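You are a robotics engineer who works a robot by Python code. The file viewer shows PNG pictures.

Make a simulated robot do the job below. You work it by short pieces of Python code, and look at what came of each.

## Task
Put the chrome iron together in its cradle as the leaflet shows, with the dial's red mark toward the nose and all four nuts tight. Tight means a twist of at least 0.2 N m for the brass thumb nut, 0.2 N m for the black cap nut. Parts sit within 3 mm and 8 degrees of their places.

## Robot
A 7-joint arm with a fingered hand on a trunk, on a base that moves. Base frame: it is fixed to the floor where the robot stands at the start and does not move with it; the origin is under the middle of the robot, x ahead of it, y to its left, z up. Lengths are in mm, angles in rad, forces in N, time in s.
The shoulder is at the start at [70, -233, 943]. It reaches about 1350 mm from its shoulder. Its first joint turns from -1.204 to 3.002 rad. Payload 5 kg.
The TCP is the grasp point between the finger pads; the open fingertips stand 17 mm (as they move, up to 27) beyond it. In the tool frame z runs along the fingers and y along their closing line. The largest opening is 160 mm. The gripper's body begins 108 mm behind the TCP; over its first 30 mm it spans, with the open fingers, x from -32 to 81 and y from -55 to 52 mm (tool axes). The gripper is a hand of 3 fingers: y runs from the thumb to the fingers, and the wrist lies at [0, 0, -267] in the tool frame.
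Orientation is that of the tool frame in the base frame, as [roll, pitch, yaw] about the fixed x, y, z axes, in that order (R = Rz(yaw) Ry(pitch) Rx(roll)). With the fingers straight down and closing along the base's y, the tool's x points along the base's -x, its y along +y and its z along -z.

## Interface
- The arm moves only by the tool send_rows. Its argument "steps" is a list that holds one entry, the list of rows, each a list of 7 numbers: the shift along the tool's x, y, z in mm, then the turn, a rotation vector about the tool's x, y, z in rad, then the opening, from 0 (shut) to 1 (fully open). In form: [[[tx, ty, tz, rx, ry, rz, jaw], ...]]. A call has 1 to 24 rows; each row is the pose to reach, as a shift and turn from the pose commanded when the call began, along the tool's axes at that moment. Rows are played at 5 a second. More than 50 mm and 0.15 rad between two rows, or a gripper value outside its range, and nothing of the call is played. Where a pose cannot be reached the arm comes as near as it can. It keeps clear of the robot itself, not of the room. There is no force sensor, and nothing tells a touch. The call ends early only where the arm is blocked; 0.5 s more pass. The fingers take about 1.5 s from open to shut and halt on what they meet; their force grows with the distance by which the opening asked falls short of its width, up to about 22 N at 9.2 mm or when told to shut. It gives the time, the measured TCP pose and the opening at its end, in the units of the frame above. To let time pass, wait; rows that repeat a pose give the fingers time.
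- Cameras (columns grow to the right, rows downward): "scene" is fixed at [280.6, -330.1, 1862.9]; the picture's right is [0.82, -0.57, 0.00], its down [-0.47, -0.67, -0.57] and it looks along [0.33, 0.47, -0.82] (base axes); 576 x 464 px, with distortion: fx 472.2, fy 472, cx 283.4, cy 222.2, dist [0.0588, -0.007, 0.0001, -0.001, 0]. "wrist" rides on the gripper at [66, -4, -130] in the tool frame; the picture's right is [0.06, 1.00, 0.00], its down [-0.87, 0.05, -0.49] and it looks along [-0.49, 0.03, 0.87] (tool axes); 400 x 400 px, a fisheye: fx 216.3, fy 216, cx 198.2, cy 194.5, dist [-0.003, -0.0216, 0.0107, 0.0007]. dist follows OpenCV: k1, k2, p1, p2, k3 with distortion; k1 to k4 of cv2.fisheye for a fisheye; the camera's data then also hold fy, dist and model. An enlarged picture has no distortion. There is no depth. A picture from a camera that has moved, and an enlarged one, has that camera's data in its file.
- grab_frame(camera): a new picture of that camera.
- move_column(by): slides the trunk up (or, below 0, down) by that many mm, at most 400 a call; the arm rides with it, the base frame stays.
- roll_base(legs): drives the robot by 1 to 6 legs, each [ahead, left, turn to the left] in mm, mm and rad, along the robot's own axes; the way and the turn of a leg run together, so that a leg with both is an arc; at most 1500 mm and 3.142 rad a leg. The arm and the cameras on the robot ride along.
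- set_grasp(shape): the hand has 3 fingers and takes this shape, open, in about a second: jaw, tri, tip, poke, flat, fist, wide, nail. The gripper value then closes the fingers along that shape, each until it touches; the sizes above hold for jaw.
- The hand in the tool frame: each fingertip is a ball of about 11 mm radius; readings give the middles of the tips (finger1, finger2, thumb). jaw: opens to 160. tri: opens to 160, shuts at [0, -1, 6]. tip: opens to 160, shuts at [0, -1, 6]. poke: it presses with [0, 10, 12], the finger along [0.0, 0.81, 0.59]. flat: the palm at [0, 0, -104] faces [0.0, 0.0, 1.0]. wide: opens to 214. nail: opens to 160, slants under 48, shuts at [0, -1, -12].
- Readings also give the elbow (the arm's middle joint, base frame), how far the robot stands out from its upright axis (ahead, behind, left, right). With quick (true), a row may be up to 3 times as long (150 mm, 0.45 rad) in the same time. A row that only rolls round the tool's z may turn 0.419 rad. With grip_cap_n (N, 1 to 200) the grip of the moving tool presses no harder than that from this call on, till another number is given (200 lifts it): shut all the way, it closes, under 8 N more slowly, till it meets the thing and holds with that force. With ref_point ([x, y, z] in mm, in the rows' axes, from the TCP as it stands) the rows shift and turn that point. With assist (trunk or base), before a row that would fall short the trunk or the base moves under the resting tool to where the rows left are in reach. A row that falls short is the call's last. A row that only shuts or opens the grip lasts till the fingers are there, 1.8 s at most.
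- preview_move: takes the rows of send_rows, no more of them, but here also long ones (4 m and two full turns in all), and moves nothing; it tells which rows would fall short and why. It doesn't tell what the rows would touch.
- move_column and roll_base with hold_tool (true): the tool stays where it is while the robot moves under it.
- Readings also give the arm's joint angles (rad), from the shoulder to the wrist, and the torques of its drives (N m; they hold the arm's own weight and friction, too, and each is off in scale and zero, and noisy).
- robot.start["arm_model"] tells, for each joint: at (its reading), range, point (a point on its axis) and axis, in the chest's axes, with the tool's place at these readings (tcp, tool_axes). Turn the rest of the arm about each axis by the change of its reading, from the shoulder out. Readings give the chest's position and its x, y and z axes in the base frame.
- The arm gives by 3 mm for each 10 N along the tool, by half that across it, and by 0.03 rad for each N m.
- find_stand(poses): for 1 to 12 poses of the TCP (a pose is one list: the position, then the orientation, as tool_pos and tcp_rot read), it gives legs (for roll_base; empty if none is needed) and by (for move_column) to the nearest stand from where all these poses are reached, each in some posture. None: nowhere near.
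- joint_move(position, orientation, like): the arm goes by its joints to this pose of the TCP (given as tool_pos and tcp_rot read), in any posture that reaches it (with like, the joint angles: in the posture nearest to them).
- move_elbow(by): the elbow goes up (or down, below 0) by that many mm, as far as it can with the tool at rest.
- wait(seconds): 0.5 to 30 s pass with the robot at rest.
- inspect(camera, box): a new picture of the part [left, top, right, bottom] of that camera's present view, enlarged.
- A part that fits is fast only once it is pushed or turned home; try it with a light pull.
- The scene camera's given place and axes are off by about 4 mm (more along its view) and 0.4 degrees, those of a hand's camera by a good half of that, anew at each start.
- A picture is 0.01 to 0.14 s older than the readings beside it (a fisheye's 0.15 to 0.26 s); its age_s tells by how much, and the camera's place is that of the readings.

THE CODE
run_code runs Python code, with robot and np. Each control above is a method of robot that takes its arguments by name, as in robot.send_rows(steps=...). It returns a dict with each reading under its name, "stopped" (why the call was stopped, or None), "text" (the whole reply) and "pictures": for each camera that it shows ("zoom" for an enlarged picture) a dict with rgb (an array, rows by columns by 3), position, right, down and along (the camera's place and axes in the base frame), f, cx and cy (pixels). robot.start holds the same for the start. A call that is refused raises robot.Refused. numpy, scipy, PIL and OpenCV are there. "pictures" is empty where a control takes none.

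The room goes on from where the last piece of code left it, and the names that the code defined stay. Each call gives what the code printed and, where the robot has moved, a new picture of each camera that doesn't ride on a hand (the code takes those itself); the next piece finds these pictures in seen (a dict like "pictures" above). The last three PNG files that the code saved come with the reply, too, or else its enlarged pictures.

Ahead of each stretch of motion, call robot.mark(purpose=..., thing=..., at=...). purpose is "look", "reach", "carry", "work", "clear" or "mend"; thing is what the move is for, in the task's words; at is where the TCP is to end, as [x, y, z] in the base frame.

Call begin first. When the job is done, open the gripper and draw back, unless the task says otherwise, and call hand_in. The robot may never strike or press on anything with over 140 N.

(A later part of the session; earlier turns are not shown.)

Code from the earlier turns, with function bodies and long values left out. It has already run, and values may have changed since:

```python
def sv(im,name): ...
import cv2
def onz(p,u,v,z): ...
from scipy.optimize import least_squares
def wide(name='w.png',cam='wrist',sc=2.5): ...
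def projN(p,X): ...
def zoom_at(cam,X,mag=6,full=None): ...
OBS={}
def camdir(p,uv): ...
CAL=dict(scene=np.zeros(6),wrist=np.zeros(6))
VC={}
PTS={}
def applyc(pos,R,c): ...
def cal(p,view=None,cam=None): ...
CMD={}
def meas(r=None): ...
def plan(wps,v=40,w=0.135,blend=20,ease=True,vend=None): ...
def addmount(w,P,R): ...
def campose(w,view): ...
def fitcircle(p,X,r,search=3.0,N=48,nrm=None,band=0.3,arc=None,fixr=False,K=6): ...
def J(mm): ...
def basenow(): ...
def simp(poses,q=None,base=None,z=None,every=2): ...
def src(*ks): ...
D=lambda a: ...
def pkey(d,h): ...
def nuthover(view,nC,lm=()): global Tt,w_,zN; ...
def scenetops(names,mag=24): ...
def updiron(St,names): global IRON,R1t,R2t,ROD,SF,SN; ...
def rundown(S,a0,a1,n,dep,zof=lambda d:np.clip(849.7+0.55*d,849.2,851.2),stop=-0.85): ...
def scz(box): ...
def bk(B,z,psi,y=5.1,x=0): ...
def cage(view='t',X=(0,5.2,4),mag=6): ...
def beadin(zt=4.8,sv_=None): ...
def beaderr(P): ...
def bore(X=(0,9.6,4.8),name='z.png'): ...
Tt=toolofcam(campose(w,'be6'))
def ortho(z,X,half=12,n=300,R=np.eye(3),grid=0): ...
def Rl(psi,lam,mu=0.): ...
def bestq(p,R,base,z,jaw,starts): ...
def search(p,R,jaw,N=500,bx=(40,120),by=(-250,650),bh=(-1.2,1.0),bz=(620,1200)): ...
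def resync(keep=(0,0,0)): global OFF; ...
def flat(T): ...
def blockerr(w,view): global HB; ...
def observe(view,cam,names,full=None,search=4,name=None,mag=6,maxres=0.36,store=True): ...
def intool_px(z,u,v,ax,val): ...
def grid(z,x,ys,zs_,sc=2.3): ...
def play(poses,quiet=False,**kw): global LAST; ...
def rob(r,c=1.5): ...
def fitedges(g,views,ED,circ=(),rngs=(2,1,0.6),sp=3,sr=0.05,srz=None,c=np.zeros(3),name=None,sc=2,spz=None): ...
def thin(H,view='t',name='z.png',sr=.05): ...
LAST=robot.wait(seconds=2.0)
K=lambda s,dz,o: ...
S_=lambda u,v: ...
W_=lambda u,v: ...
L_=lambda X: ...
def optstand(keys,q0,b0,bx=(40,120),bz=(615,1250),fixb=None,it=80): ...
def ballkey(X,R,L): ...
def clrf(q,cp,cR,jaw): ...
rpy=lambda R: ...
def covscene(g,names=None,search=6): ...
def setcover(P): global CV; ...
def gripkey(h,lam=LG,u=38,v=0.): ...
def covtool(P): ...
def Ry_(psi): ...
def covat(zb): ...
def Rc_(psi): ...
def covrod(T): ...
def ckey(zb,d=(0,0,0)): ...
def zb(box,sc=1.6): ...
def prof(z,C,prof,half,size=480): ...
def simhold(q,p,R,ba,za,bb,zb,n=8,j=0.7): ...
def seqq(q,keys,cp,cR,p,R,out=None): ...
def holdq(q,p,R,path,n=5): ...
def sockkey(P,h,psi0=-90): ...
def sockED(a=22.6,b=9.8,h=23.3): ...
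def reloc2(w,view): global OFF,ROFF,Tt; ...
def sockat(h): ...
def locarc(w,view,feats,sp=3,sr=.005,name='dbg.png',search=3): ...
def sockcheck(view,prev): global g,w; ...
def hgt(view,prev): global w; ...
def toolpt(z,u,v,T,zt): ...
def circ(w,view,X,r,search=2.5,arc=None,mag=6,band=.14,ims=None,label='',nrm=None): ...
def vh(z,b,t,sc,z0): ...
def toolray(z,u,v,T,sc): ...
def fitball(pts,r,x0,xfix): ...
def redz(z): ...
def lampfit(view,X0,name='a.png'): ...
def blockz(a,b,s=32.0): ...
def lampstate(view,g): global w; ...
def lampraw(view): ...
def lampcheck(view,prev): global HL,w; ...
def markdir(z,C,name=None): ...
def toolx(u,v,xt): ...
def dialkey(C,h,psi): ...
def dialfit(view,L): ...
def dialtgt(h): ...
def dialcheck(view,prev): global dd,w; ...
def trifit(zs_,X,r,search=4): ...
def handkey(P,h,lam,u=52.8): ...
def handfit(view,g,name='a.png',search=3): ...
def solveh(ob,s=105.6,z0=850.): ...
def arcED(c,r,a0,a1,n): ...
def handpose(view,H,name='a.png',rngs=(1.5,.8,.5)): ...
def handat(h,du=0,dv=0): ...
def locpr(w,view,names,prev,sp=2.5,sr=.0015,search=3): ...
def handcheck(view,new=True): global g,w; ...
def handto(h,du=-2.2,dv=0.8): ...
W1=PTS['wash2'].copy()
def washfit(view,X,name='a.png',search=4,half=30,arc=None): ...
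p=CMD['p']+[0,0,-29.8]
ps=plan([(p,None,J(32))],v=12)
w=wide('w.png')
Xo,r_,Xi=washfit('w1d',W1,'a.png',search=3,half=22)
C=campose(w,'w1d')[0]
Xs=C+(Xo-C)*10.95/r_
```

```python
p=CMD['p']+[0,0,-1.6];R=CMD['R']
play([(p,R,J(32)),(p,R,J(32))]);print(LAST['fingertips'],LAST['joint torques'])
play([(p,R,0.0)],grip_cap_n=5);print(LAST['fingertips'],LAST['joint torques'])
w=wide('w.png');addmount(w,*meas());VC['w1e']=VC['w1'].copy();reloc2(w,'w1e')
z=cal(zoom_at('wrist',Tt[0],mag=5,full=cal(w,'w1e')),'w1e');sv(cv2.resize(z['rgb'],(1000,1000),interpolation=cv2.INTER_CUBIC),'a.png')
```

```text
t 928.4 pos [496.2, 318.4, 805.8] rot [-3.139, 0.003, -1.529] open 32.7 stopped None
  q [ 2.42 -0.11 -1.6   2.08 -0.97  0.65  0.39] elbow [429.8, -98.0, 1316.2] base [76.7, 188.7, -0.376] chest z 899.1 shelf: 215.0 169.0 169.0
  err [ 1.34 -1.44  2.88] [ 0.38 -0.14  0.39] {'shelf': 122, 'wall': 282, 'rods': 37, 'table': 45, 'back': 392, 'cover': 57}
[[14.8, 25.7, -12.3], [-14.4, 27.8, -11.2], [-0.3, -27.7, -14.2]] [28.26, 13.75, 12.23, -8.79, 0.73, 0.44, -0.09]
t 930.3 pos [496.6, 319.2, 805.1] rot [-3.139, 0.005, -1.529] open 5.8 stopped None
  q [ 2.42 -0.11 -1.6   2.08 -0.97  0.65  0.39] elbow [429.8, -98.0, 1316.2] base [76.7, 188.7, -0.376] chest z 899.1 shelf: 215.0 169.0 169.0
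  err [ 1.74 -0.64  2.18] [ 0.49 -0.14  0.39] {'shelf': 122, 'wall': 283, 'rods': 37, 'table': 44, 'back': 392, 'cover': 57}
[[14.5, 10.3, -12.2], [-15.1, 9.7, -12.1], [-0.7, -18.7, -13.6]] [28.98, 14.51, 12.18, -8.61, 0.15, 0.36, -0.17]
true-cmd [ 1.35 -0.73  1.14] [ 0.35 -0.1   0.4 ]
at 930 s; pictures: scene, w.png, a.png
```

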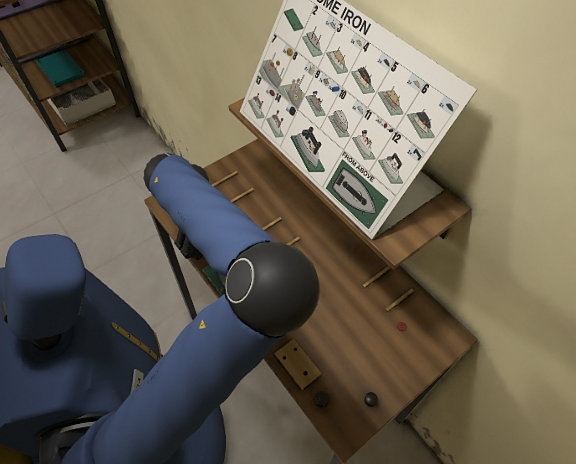

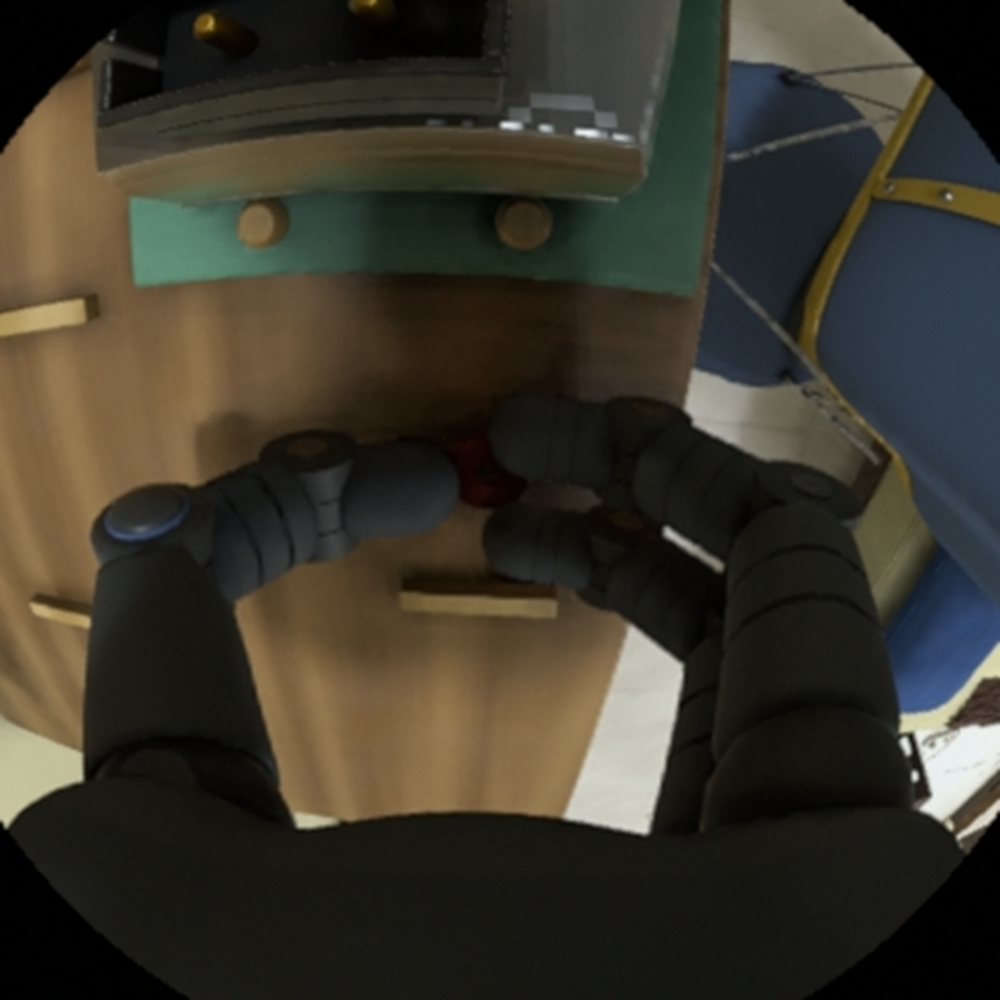

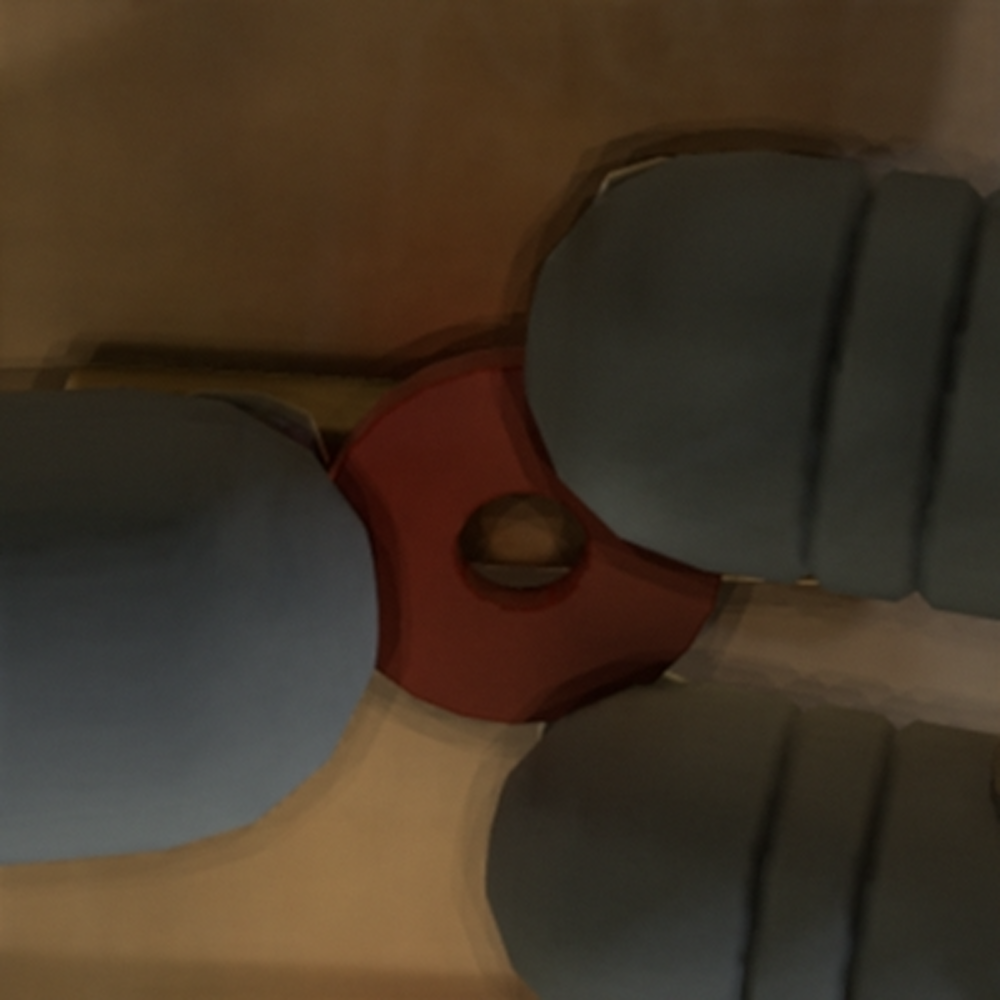

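```python
def washin(view,guess=(0,1,-2),name='a.png',half=20,search=3):
    X=Tt[0]+Tt[1]@np.array(guess,float);z=cal(zoom_at('wrist',X,mag=6,full=cal(w,view)),view);zr=redz(z)
    fi=fitcircle(zr,X,3.6,search=search,band=.15);Xi=onz(z,*fi['uv'],X[2])
    fi=fitcircle(zr,Xi,3.6,search=.5,band=.15);Xi=onz(z,*fi['uv'],X[2])
    print('hole',Tt[1].T@(Xi-Tt[0]),'r %.2f e %.2f'%(fi['r'],fi['res']))
    I=prof(z,Xi-[0,0,2.2],[(10.95,0),(10.95,2.2),(3.6,2.2)],half,size=900);sv(np.clip(255*(I/255.)**0.6,0,255).astype(np.uint8),name);return Xi,z
Xi,z=washin('w1e',name='a.png')
robot.mark(purpose='carry',thing='red washer',at=[527.6,200.9,912])
p=CMD['p'];R=CMD['R']
play([(p+[0,0,d],R,0.) for d in (4,11,19,27,33,33)]);print(LAST['fingertips'])
w=wide('w.png');addmount(w,*meas());VC['w1f']=VC['w1'].copy();reloc2(w,'w1f')
Xi,z=washin('w1f',name='b.png')
```

```text
hole [-2.23  0.91 -1.99] r 3.79 e 0.66
t 931.9 pos [495.6, 319.8, 838.8] rot [3.14, 0.002, -1.53] open 4.4 stopped None
  q [ 2.46 -0.09 -1.58  2.05 -0.98  0.71  0.37] elbow [412.8, -100.0, 1330.2] base [76.7, 188.7, -0.376] chest z 899.1 shelf: 222.0 162.0 162.0
  err [ 0.74 -0.04  2.88] [0.31 0.1  0.34] {'shelf': 116, 'wall': 283, 'rods': 53, 'table': 77, 'back': 386, 'cover': 66}
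[[14.5, 10.3, -12.2], [-15.1, 9.7, -12.1], [0.0, -18.3, -12.7]]
true-cmd [0.92 0.91 1.48] [0.29 0.01 0.49]
hole [-1.67  0.84 -2.  ] r 3.82 e 0.31
at 932 s; pictures: scene, a.png, w.png, b.png
```

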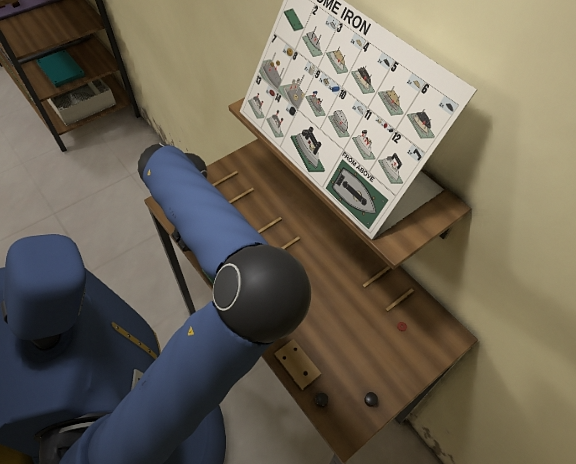

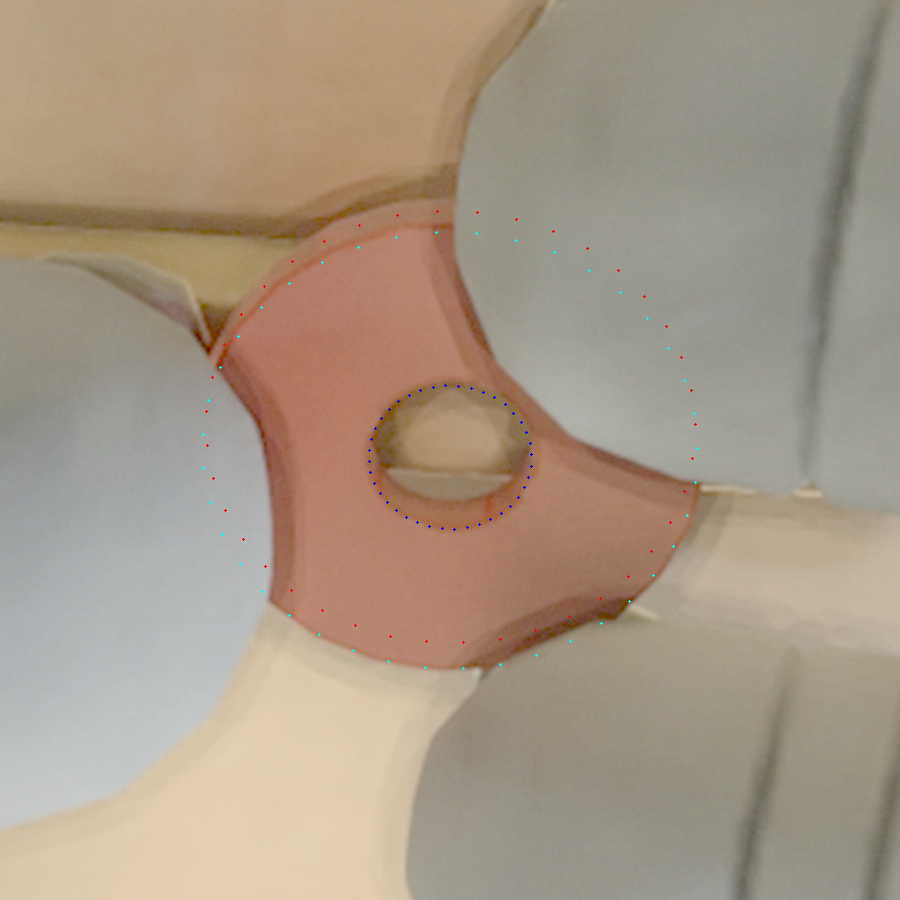

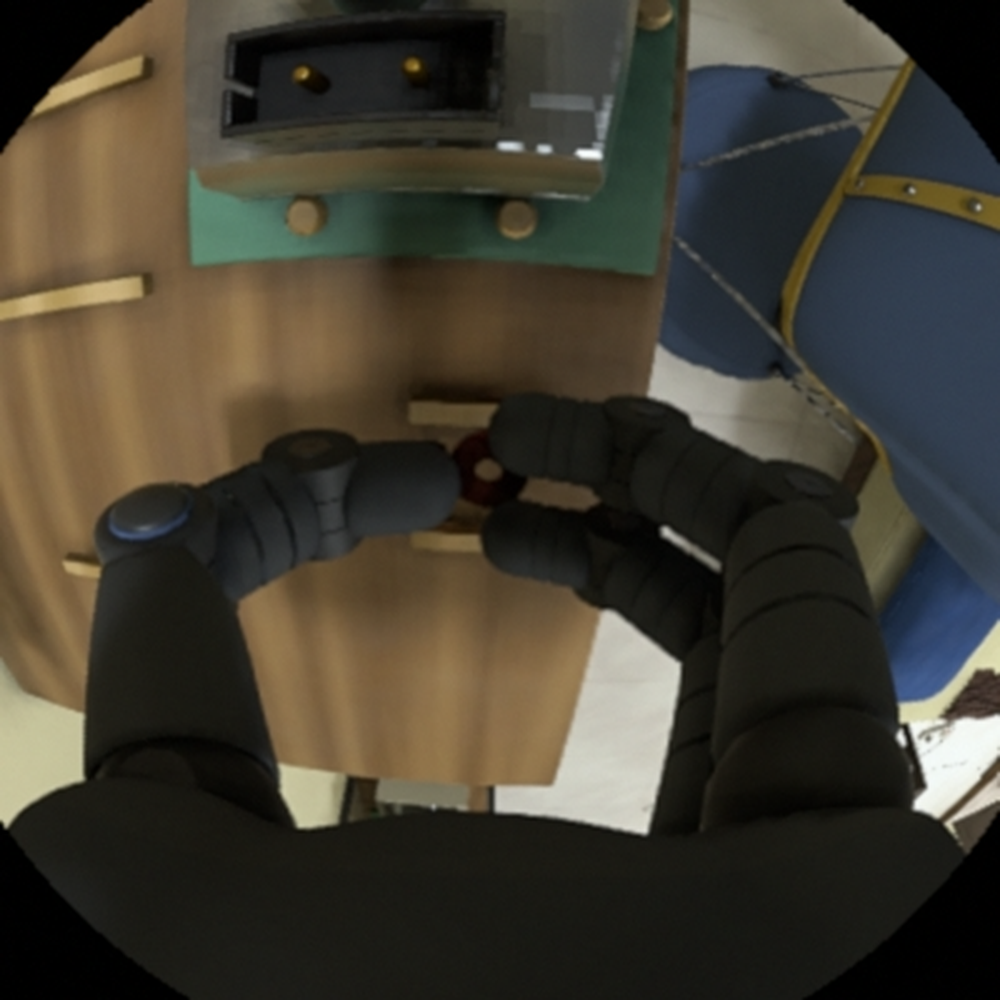

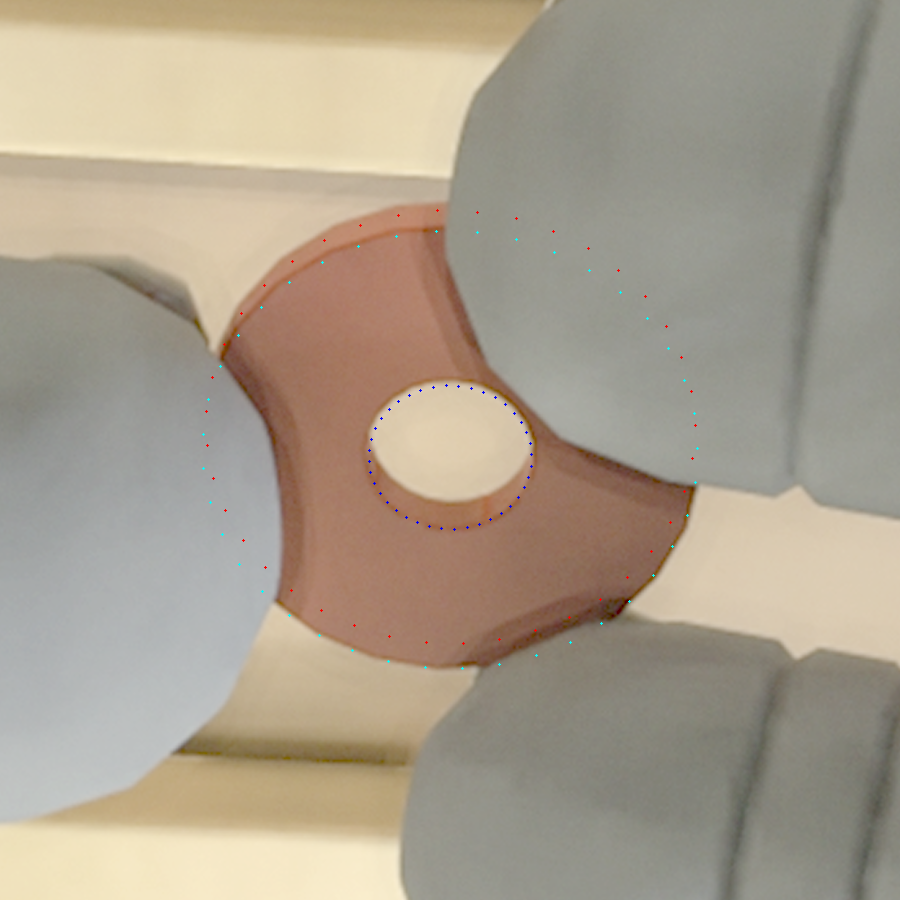

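```python
HW=np.array([-1.6,0.85,0.]);R=D(-88);RT1=np.array(PTS['R1']);print(RT1)
tgt=RT1+[0,0,38]-R@HW-np.array([1,-1.5,2.2])
robot.mark(purpose='carry',thing='red washer',at=list(map(float,RT1+[0,0,-11])))
ps=plan([([498,312,895],R,0.),([512,265,955],R,0.),(tgt+[-1,8,3],R,0.),(tgt,R,0.,12)],v=24)
print(simp(ps,np.array(LAST['joint angles']),basenow(),LAST['chest position'][2],4))
play(ps+[ps[-1]]*2);print(LAST['fingertips'])
w=wide('w.png');addmount(w,*meas());VC['w1g']=np.zeros(6)
locarc(w,'w1g',dict(R1=None,R2=None),search=4)
Xi,z=washin('w1g',name='b.png',half=24)
print('R1 in tool',Tt[1].T@(RT1-Tt[0]))
```

```text
[527.6  200.93 921.35]
0 [495. 318. 848.] [ 2.47 -0.08 -1.58  2.04 -0.99  0.73  0.37] {'shelf': 114, 'wall': 296, 'rods': 58, 'table': 86, 'back': 385, 'cover': 69, 'm': 17} [ 407. -102. 1336.]
4 [506. 284. 931.] [ 2.55  0.01 -1.57  1.98 -1.04  0.87  0.24] {'shelf': 113, 'wall': 287, 'rods': 90, 'table': 169, 'back': 369, 'cover': 117, 'm': 27} [ 355. -139. 1368.]
8 [527. 207. 959.] [ 2.59  0.13 -1.65  2.   -1.07  0.92  0.09] {'shelf': 86, 'wall': 271, 'rods': 85, 'table': 197, 'back': 357, 'cover': 139, 'm': 38} [ 319. -196. 1376.]
9 [528. 201. 957.] [ 2.58  0.14 -1.66  2.01 -1.07  0.92  0.09] {'shelf': 87, 'wall': 270, 'rods': 84, 'table': 195, 'back': 356, 'cover': 137, 'm': 38} [ 318. -201. 1375.]
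worst {'shelf': 86, 'wall': 270, 'rods': 58, 'table': 86, 'back': 356, 'cover': 69, 'm': 17}
[ 2.58  0.14 -1.66  2.01 -1.07  0.92  0.09]
t 934.3 pos [527.6, 198.5, 957.1] rot [3.14, 0.004, -1.53] open 4.3 stopped None
  q [ 2.58  0.14 -1.65  2.   -1.09  0.92  0.07] elbow [318.5, -201.0, 1374.9] base [76.7, 188.7, -0.376] chest z 899.1 shelf: 253.0 159.0 135.0
  err [ 0.09 -2.36 -0.05] [0.23 0.1  0.34] {'shelf': 87, 'wall': 257, 'rods': 92, 'table': 197, 'back': 356, 'cover': 140}
[[14.5, 10.3, -12.2], [-15.1, 9.7, -12.1], [0.0, -18.3, -12.7]]
loc ['R2'] res [0.] corr [-0.83 -1.29  0.28] [-0.04  0.02 -0.  ] sd [0.84 2.1  2.33]
true-cmd [-0.26 -3.03  2.41] [0.06 0.17 0.35]
hole [-1.77  0.78 -2.  ] r 3.78 e 0.78
R1 in tool [-3.04 -0.59 38.22]
at 934 s; pictures: scene, w.png, dbg.png, b.png
```

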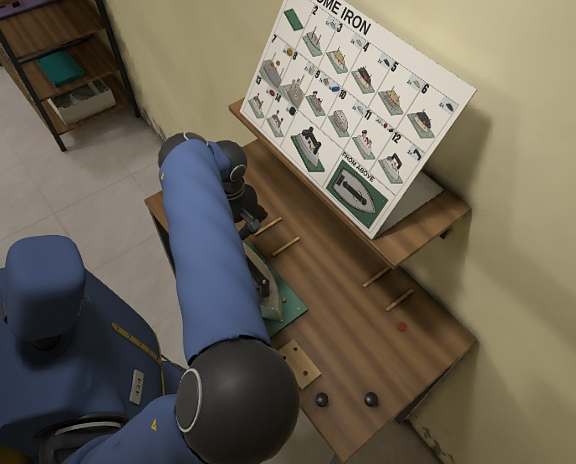

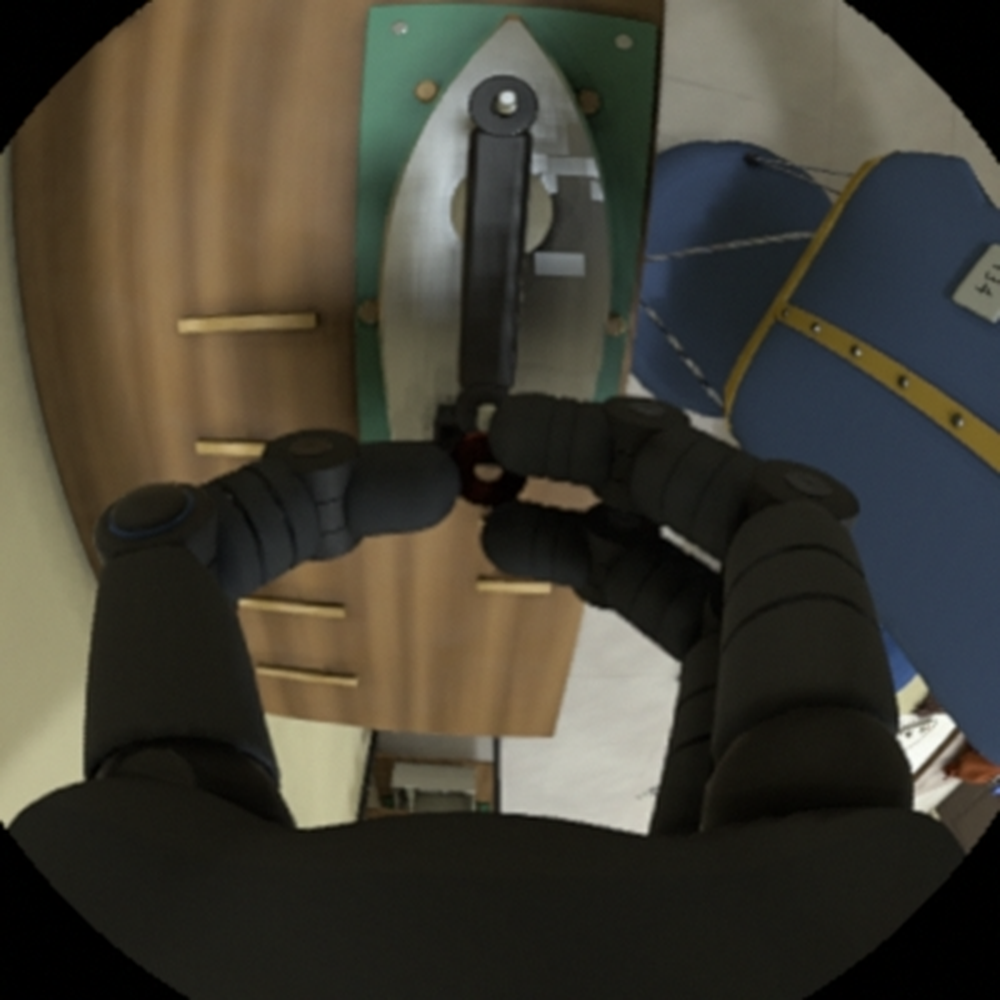

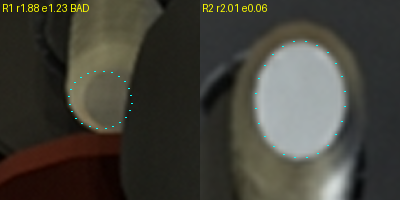

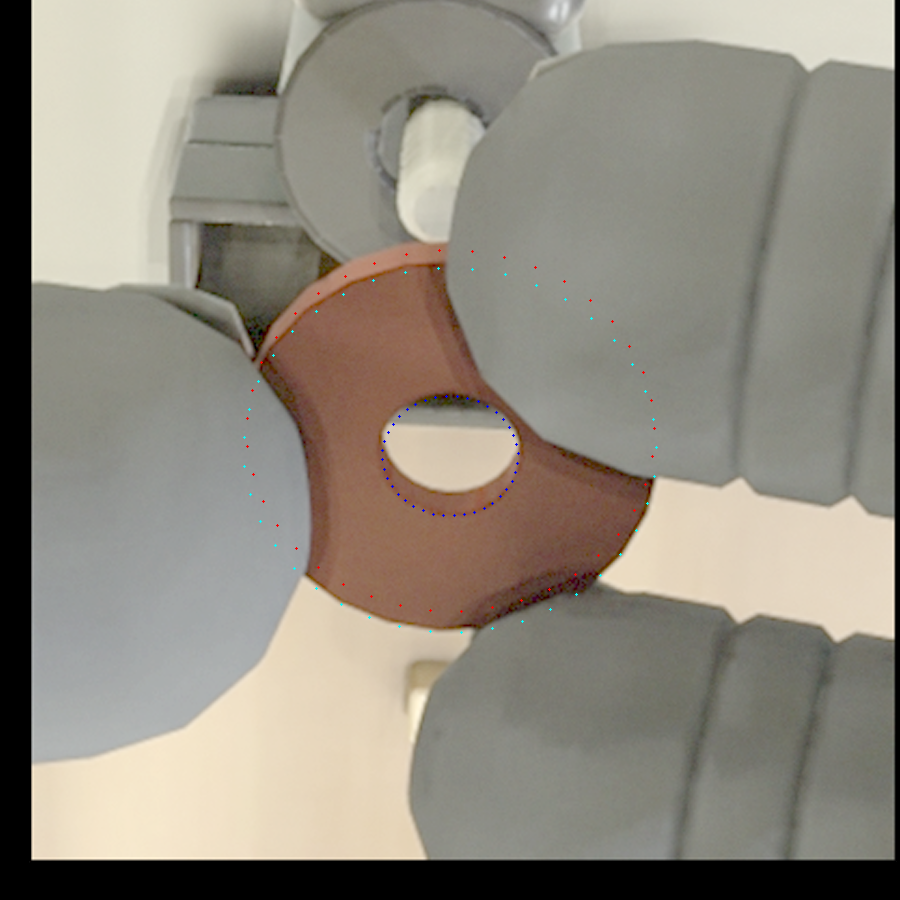

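```python
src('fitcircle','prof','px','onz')
z=cal(zoom_at('wrist',RT1,mag=6,full=cal(w,'w1g')),'w1g')
I=prof(z,RT1-[0,0,12.5],[(2,12.5),(3,11.5),(3,0),(11,0)],14,size=1000);sv(np.clip(255*(I/255.)**0.55,0,255).astype(np.uint8),'a.png')
```

```text
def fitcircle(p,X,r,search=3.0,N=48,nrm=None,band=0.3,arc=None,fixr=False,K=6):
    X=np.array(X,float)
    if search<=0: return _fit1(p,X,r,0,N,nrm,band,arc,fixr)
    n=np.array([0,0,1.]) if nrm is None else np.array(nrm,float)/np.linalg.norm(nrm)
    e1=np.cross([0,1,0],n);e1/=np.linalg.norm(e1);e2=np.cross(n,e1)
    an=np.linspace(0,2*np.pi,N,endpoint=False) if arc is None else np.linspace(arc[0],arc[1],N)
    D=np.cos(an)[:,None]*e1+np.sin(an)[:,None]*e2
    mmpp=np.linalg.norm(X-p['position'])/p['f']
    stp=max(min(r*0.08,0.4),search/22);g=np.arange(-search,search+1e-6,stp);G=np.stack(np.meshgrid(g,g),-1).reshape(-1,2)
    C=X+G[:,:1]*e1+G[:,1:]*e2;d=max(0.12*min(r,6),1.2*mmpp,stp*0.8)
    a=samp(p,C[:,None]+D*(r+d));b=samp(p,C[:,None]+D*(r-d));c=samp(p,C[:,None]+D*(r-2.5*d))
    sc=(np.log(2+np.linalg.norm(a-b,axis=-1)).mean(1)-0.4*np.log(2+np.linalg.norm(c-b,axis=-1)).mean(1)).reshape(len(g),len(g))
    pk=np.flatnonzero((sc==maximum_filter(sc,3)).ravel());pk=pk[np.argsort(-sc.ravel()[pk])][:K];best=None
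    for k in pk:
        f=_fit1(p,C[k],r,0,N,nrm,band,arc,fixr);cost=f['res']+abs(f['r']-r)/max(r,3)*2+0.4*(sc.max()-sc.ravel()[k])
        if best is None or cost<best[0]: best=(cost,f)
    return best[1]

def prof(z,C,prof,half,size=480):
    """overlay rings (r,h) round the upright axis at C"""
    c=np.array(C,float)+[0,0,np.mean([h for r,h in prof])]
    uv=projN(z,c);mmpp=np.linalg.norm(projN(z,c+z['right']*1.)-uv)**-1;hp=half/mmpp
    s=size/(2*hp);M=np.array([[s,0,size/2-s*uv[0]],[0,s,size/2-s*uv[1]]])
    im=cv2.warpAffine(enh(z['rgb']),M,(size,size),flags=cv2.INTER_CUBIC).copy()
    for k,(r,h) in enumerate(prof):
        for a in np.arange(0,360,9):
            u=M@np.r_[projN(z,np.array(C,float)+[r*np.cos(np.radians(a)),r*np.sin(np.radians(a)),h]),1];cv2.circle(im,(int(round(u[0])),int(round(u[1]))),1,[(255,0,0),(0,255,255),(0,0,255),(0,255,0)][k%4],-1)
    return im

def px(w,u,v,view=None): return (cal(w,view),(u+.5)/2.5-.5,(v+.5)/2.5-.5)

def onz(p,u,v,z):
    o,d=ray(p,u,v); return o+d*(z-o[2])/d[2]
at 934 s; pictures: a.png
```

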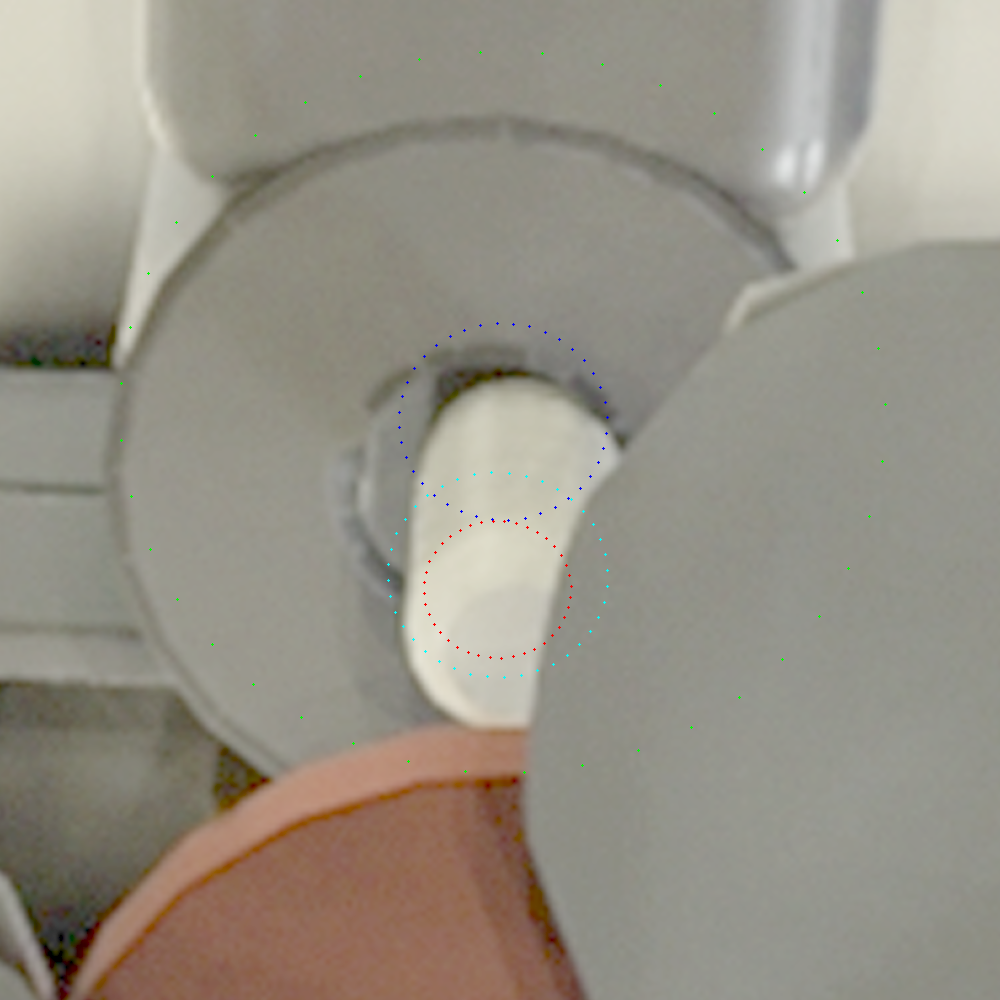

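```python
def profpx(z,c,half,size,u,v):
    uv=projN(z,np.array(c,float));mmpp=np.linalg.norm(projN(z,np.array(c,float)+z['right']*1.)-uv)**-1;s=size/(2*half/mmpp)
    return uv+(np.array([u,v])-size/2)/s
def resolve(w,view,sp=3,sr=.005):
    o=OBS[view];ns=list(o['f']);X=np.array([PTS[n] for n in ns]);m=np.array([o['f'][n][0] for n in ns]);f=np.array([o['f'][n][1] for n in ns])[:,None]/(1+(m**2).sum(1))[:,None]**.5
    def res(c):
        pos,R=applyc(*applyc(o['pos'],o['R'],c),CAL['wrist']);Y=(X-pos)@R
        return np.r_[((Y[:,:2]/Y[:,2:]-m)*f).ravel()/0.45,c/np.array([sp,sp,sp,sr,sr,sr])]
    s=least_squares(res,np.zeros(6),loss='soft_l1',f_scale=2.5,x_scale=[1,1,1,.003,.003,.003]);VC[view]=s.x
    print('loc',ns,'res',(np.linalg.norm(s.fun[:-6].reshape(-1,2),axis=1)*.45).round(1),'corr',o['R']@s.x[:3],np.degrees(o['R']@s.x[3:]));reloc2(w,view)
uv=profpx(z,RT1-[0,0,6.5],14,1000,516,652)
OBS['w1g']['f']['R1']=(camdir(z,uv),z['f']);resolve(w,'w1g')
print('R1 in tool',Tt[1].T@(RT1-Tt[0]))
z=cal(zoom_at('wrist',RT1,mag=6,full=cal(w,'w1g')),'w1g')
I=prof(z,RT1-[0,0,12.5],[(2,12.5),(3,11.5),(3,0),(11,0)],14,size=1000);sv(np.clip(255*(I/255.)**0.55,0,255).astype(np.uint8),'a.png')
```

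```text
loc ['R2', 'R1'] res [0.1 0.1] corr [-0.61 -1.81 -2.51] [-0.07  0.02 -0.31]
true-cmd [ 0.31 -3.58 -0.4 ] [0.03 0.17 0.04]
R1 in tool [-3.63 -0.02 35.4 ]
at 934 s; pictures: a.png
```

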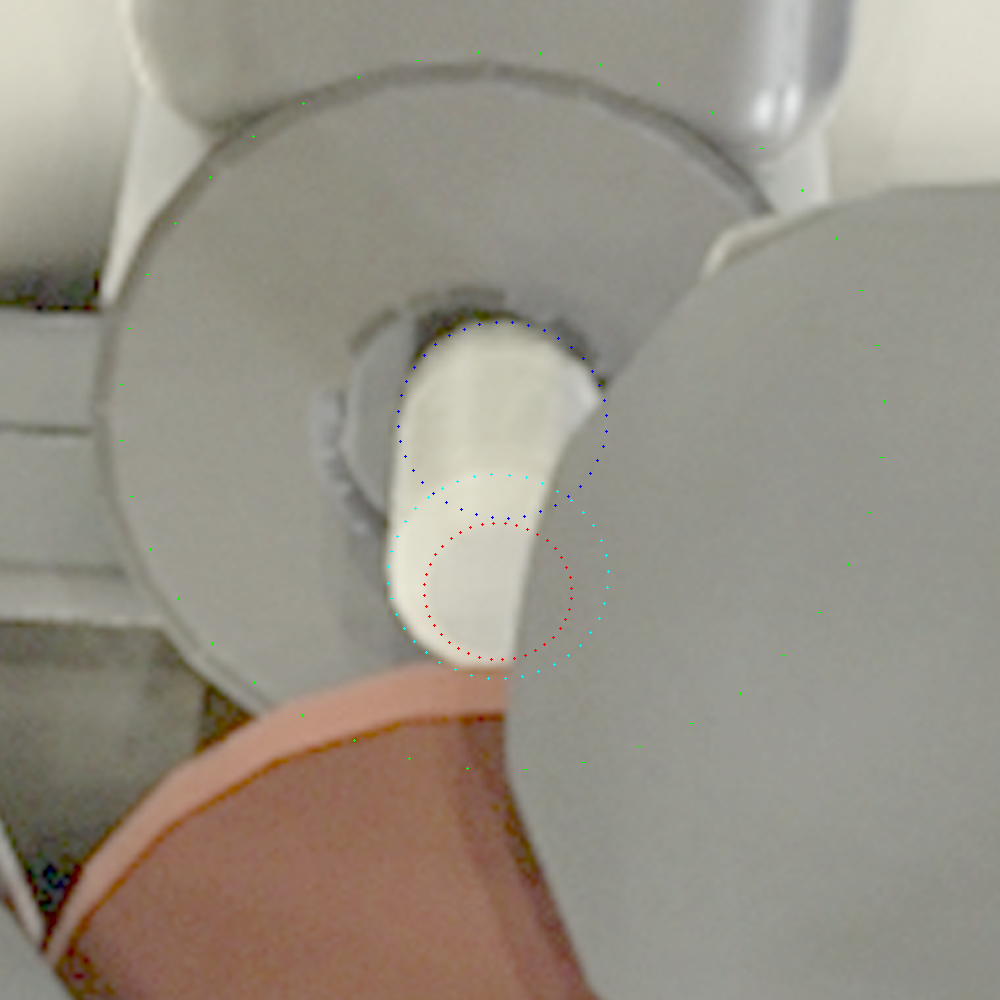

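```python
p=CMD['p']+[0.7,0.9,-32.6];R=CMD['R']
ps=plan([(p+[0,0,8],R,0.,14),(p,R,0.,6)]);play(ps+[ps[-1]]*2);print(LAST['fingertips'])
w=wide('w.png');addmount(w,*meas());VC['w1h']=np.zeros(6)
locarc(w,'w1h',dict(R2=None),search=4)
print('R1 in tool',Tt[1].T@(RT1-Tt[0]))
Xi,z=washin('w1h',name='b.png',half=14)
```

```text
t 935.9 pos [527.5, 200.9, 926.5] rot [3.14, 0.002, -1.53] open 2.6 stopped None
  q [ 2.54  0.13 -1.65  2.04 -1.06  0.86  0.12] elbow [334.7, -201.4, 1362.5] base [76.7, 188.7, -0.376] chest z 898.8 shelf: 235.0 144.0 135.0
  err [-0.71 -0.86  1.95] [0.11 0.1  0.34] {'shelf': 96, 'wall': 256, 'rods': 68, 'table': 165, 'back': 362, 'cover': 109}
[[14.9, 9.6, -11.7], [-15.2, 8.8, -11.0], [-0.3, -17.5, -13.0]]
loc ['R2'] res [0.] corr [-0.92 -2.91  0.8 ] [-0.07  0.02 -0.  ] sd [0.69 2.29 2.3 ]
true-cmd [-1.23 -2.85  2.09] [0.12 0.11 0.52]
R1 in tool [-1.97 -0.72  5.29]
hole [-0.48  0.41 -2.  ] r 3.37 e 1.06
at 936 s; pictures: scene, w.png, dbg.png, b.png
```

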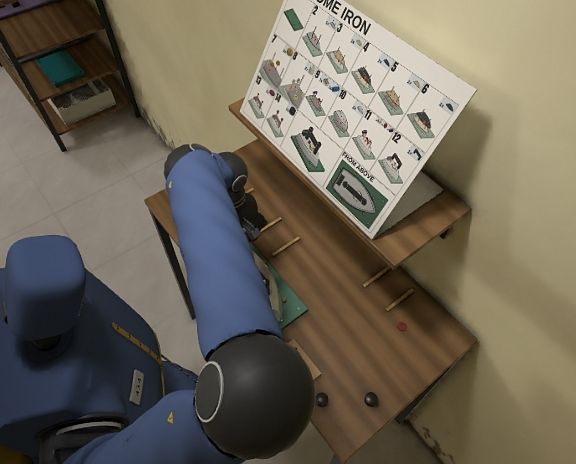

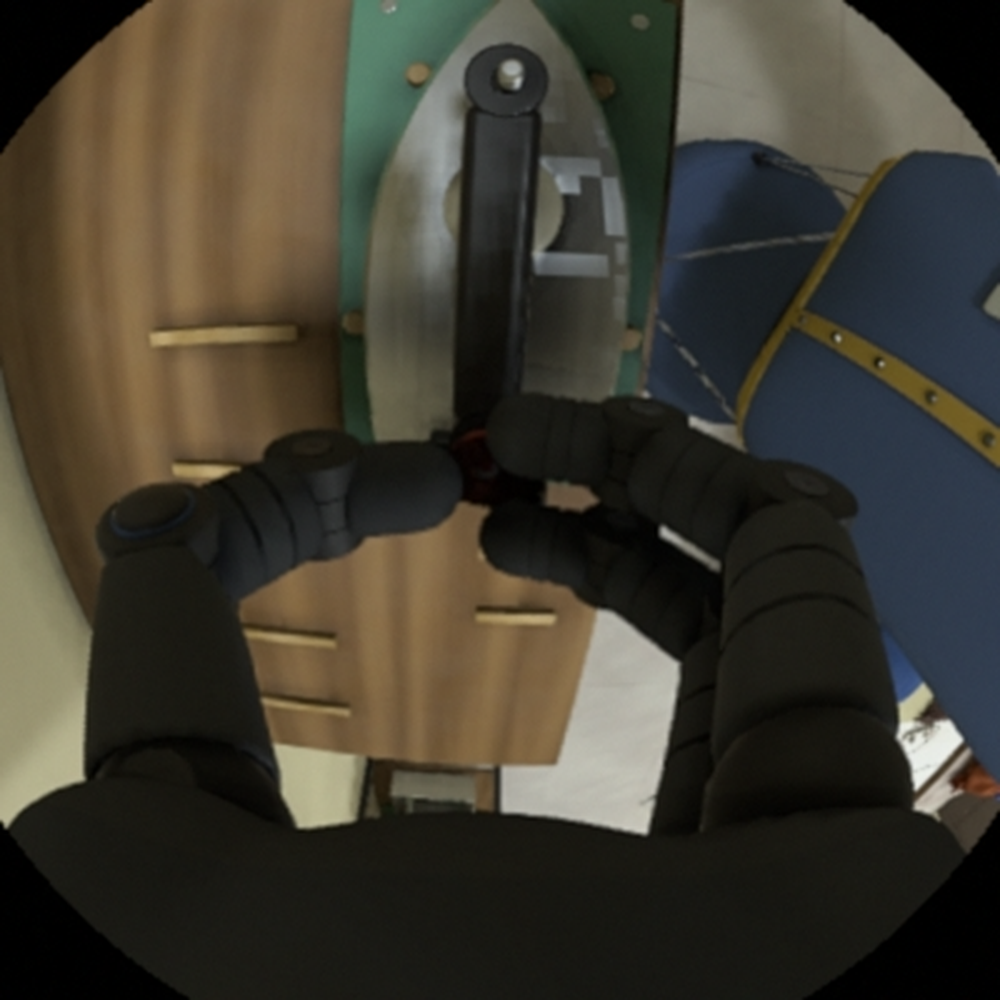

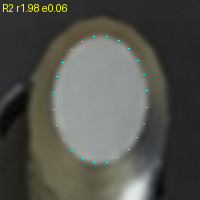

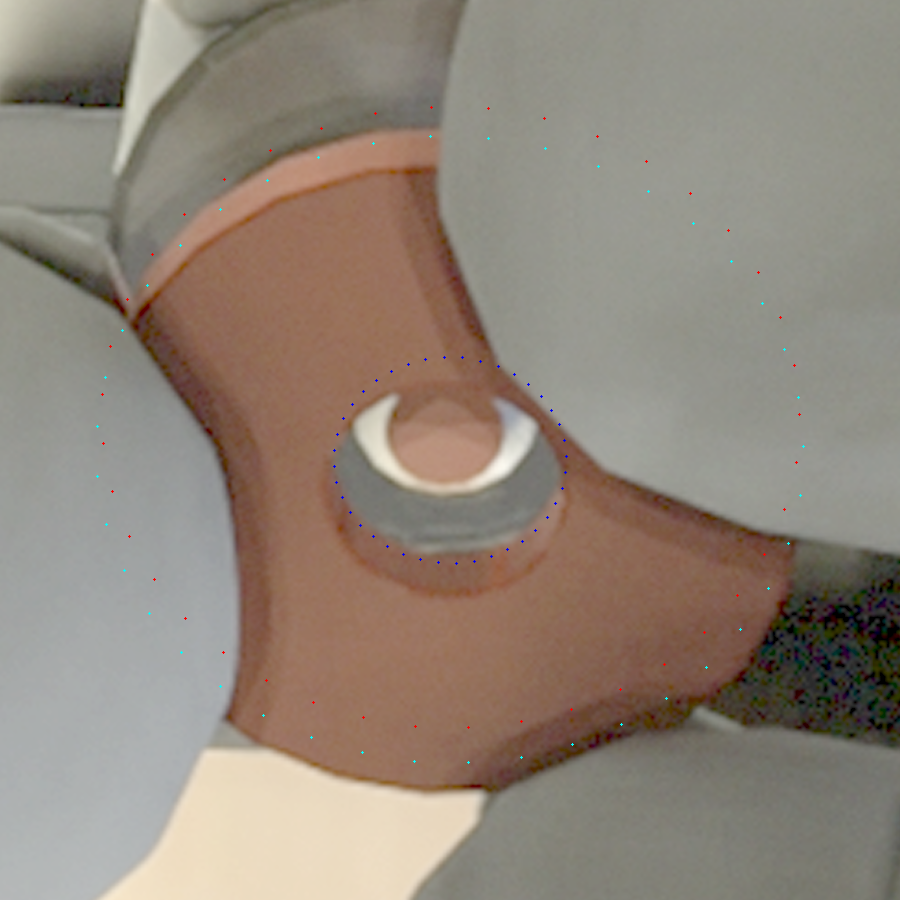

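```python
c=Xi-[0,0,2.2]+[0,0,2.2*2/3]
uv=profpx(z,c,14,900,446,432);OBS['w1h']['f']['R1']=(camdir(z,uv),z['f']);uvh=profpx(z,c,14,900,450,490);dh=camdir(z,uvh)
resolve(w,'w1h');print('R1 in tool',Tt[1].T@(RT1-Tt[0]))
z2=cal(z,'w1h') if False else None
pos,Rc=campose(w,'w1h');d=Rc@np.r_[dh,1]
for zz in (-3,-2,-1):
    o=Tt[1].T@(pos-Tt[0]);dd=Tt[1].T@d;print('hole',o+dd*(zz-o[2])/dd[2])
```

```text
loc ['R2', 'R1'] res [0.1 0.1] corr [-0.47 -3.3  -0.79] [-0.09  0.05 -0.56]
true-cmd [-0.2  -3.23  0.48] [ 0.09  0.14 -0.03]
R1 in tool [-2.4   0.31  3.69]
hole [-0.97  0.46 -3.  ]
hole [-1.5   0.48 -2.  ]
hole [-2.03  0.5  -1.  ]
at 936 s; pictures: none, as the robot has not moved
```

```python
p0=CMD['p'].copy();p=p0+[0.1,0.6,-14.2];R=CMD['R']
ps=[(p0+[0.1,0.6,-1.5],R,0.),(p0+[0.1,0.6,-3.5],R,0.),(p0+[0.1,0.6,-6],R,0.),(p0+[0.1,0.6,-9.5],R,0.),(p0+[0.1,0.6,-12.5],R,0.),(p,R,0.),(p,R,0.)]
play(ps);print(LAST['fingertips'])
w=wide('w.png');addmount(w,*meas());VC['w1i']=np.zeros(6)
locarc(w,'w1i',dict(R2=None),search=4)
print('R1 in tool',Tt[1].T@(RT1-Tt[0]))
z=cal(zoom_at('wrist',RT1-[0,0,8],mag=6,full=cal(w,'w1i')),'w1i')
I=prof(z,RT1-[0,0,12.5],[(2,12.5),(3,11.5),(3,0),(11,0)],18,size=900);sv(np.clip(255*(I/255.)**0.55,0,255).astype(np.uint8),'a.png')
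```

```text
t 937.4 pos [529.2, 200.7, 919.7] rot [-3.141, 0.006, -1.528] open 2.6 stopped None
  q [ 2.53  0.13 -1.65  2.05 -1.06  0.84  0.12] elbow [340.9, -205.5, 1357.4] base [76.7, 188.7, -0.376] chest z 898.7 shelf: 230.0 141.0 134.0
  err [ 0.89 -1.66  9.35] [ 0.34 -0.02  0.45] {'shelf': 95, 'wall': 256, 'rods': 64, 'table': 157, 'back': 363, 'cover': 102}
[[14.9, 9.2, -11.6], [-15.2, 8.2, -13.8], [-0.4, -17.4, -14.7]]
loc ['R2'] res [0.] corr [-1.36 -1.71  0.5 ] [-0.04  0.03 -0.01] sd [0.66 2.23 2.18]
true-cmd [-0.26 -3.23  8.49] [ 0.3  -0.05  0.46]
R1 in tool [-1.83  0.37 -2.51]
at 937 s; pictures: scene, w.png, dbg.png, a.png
```

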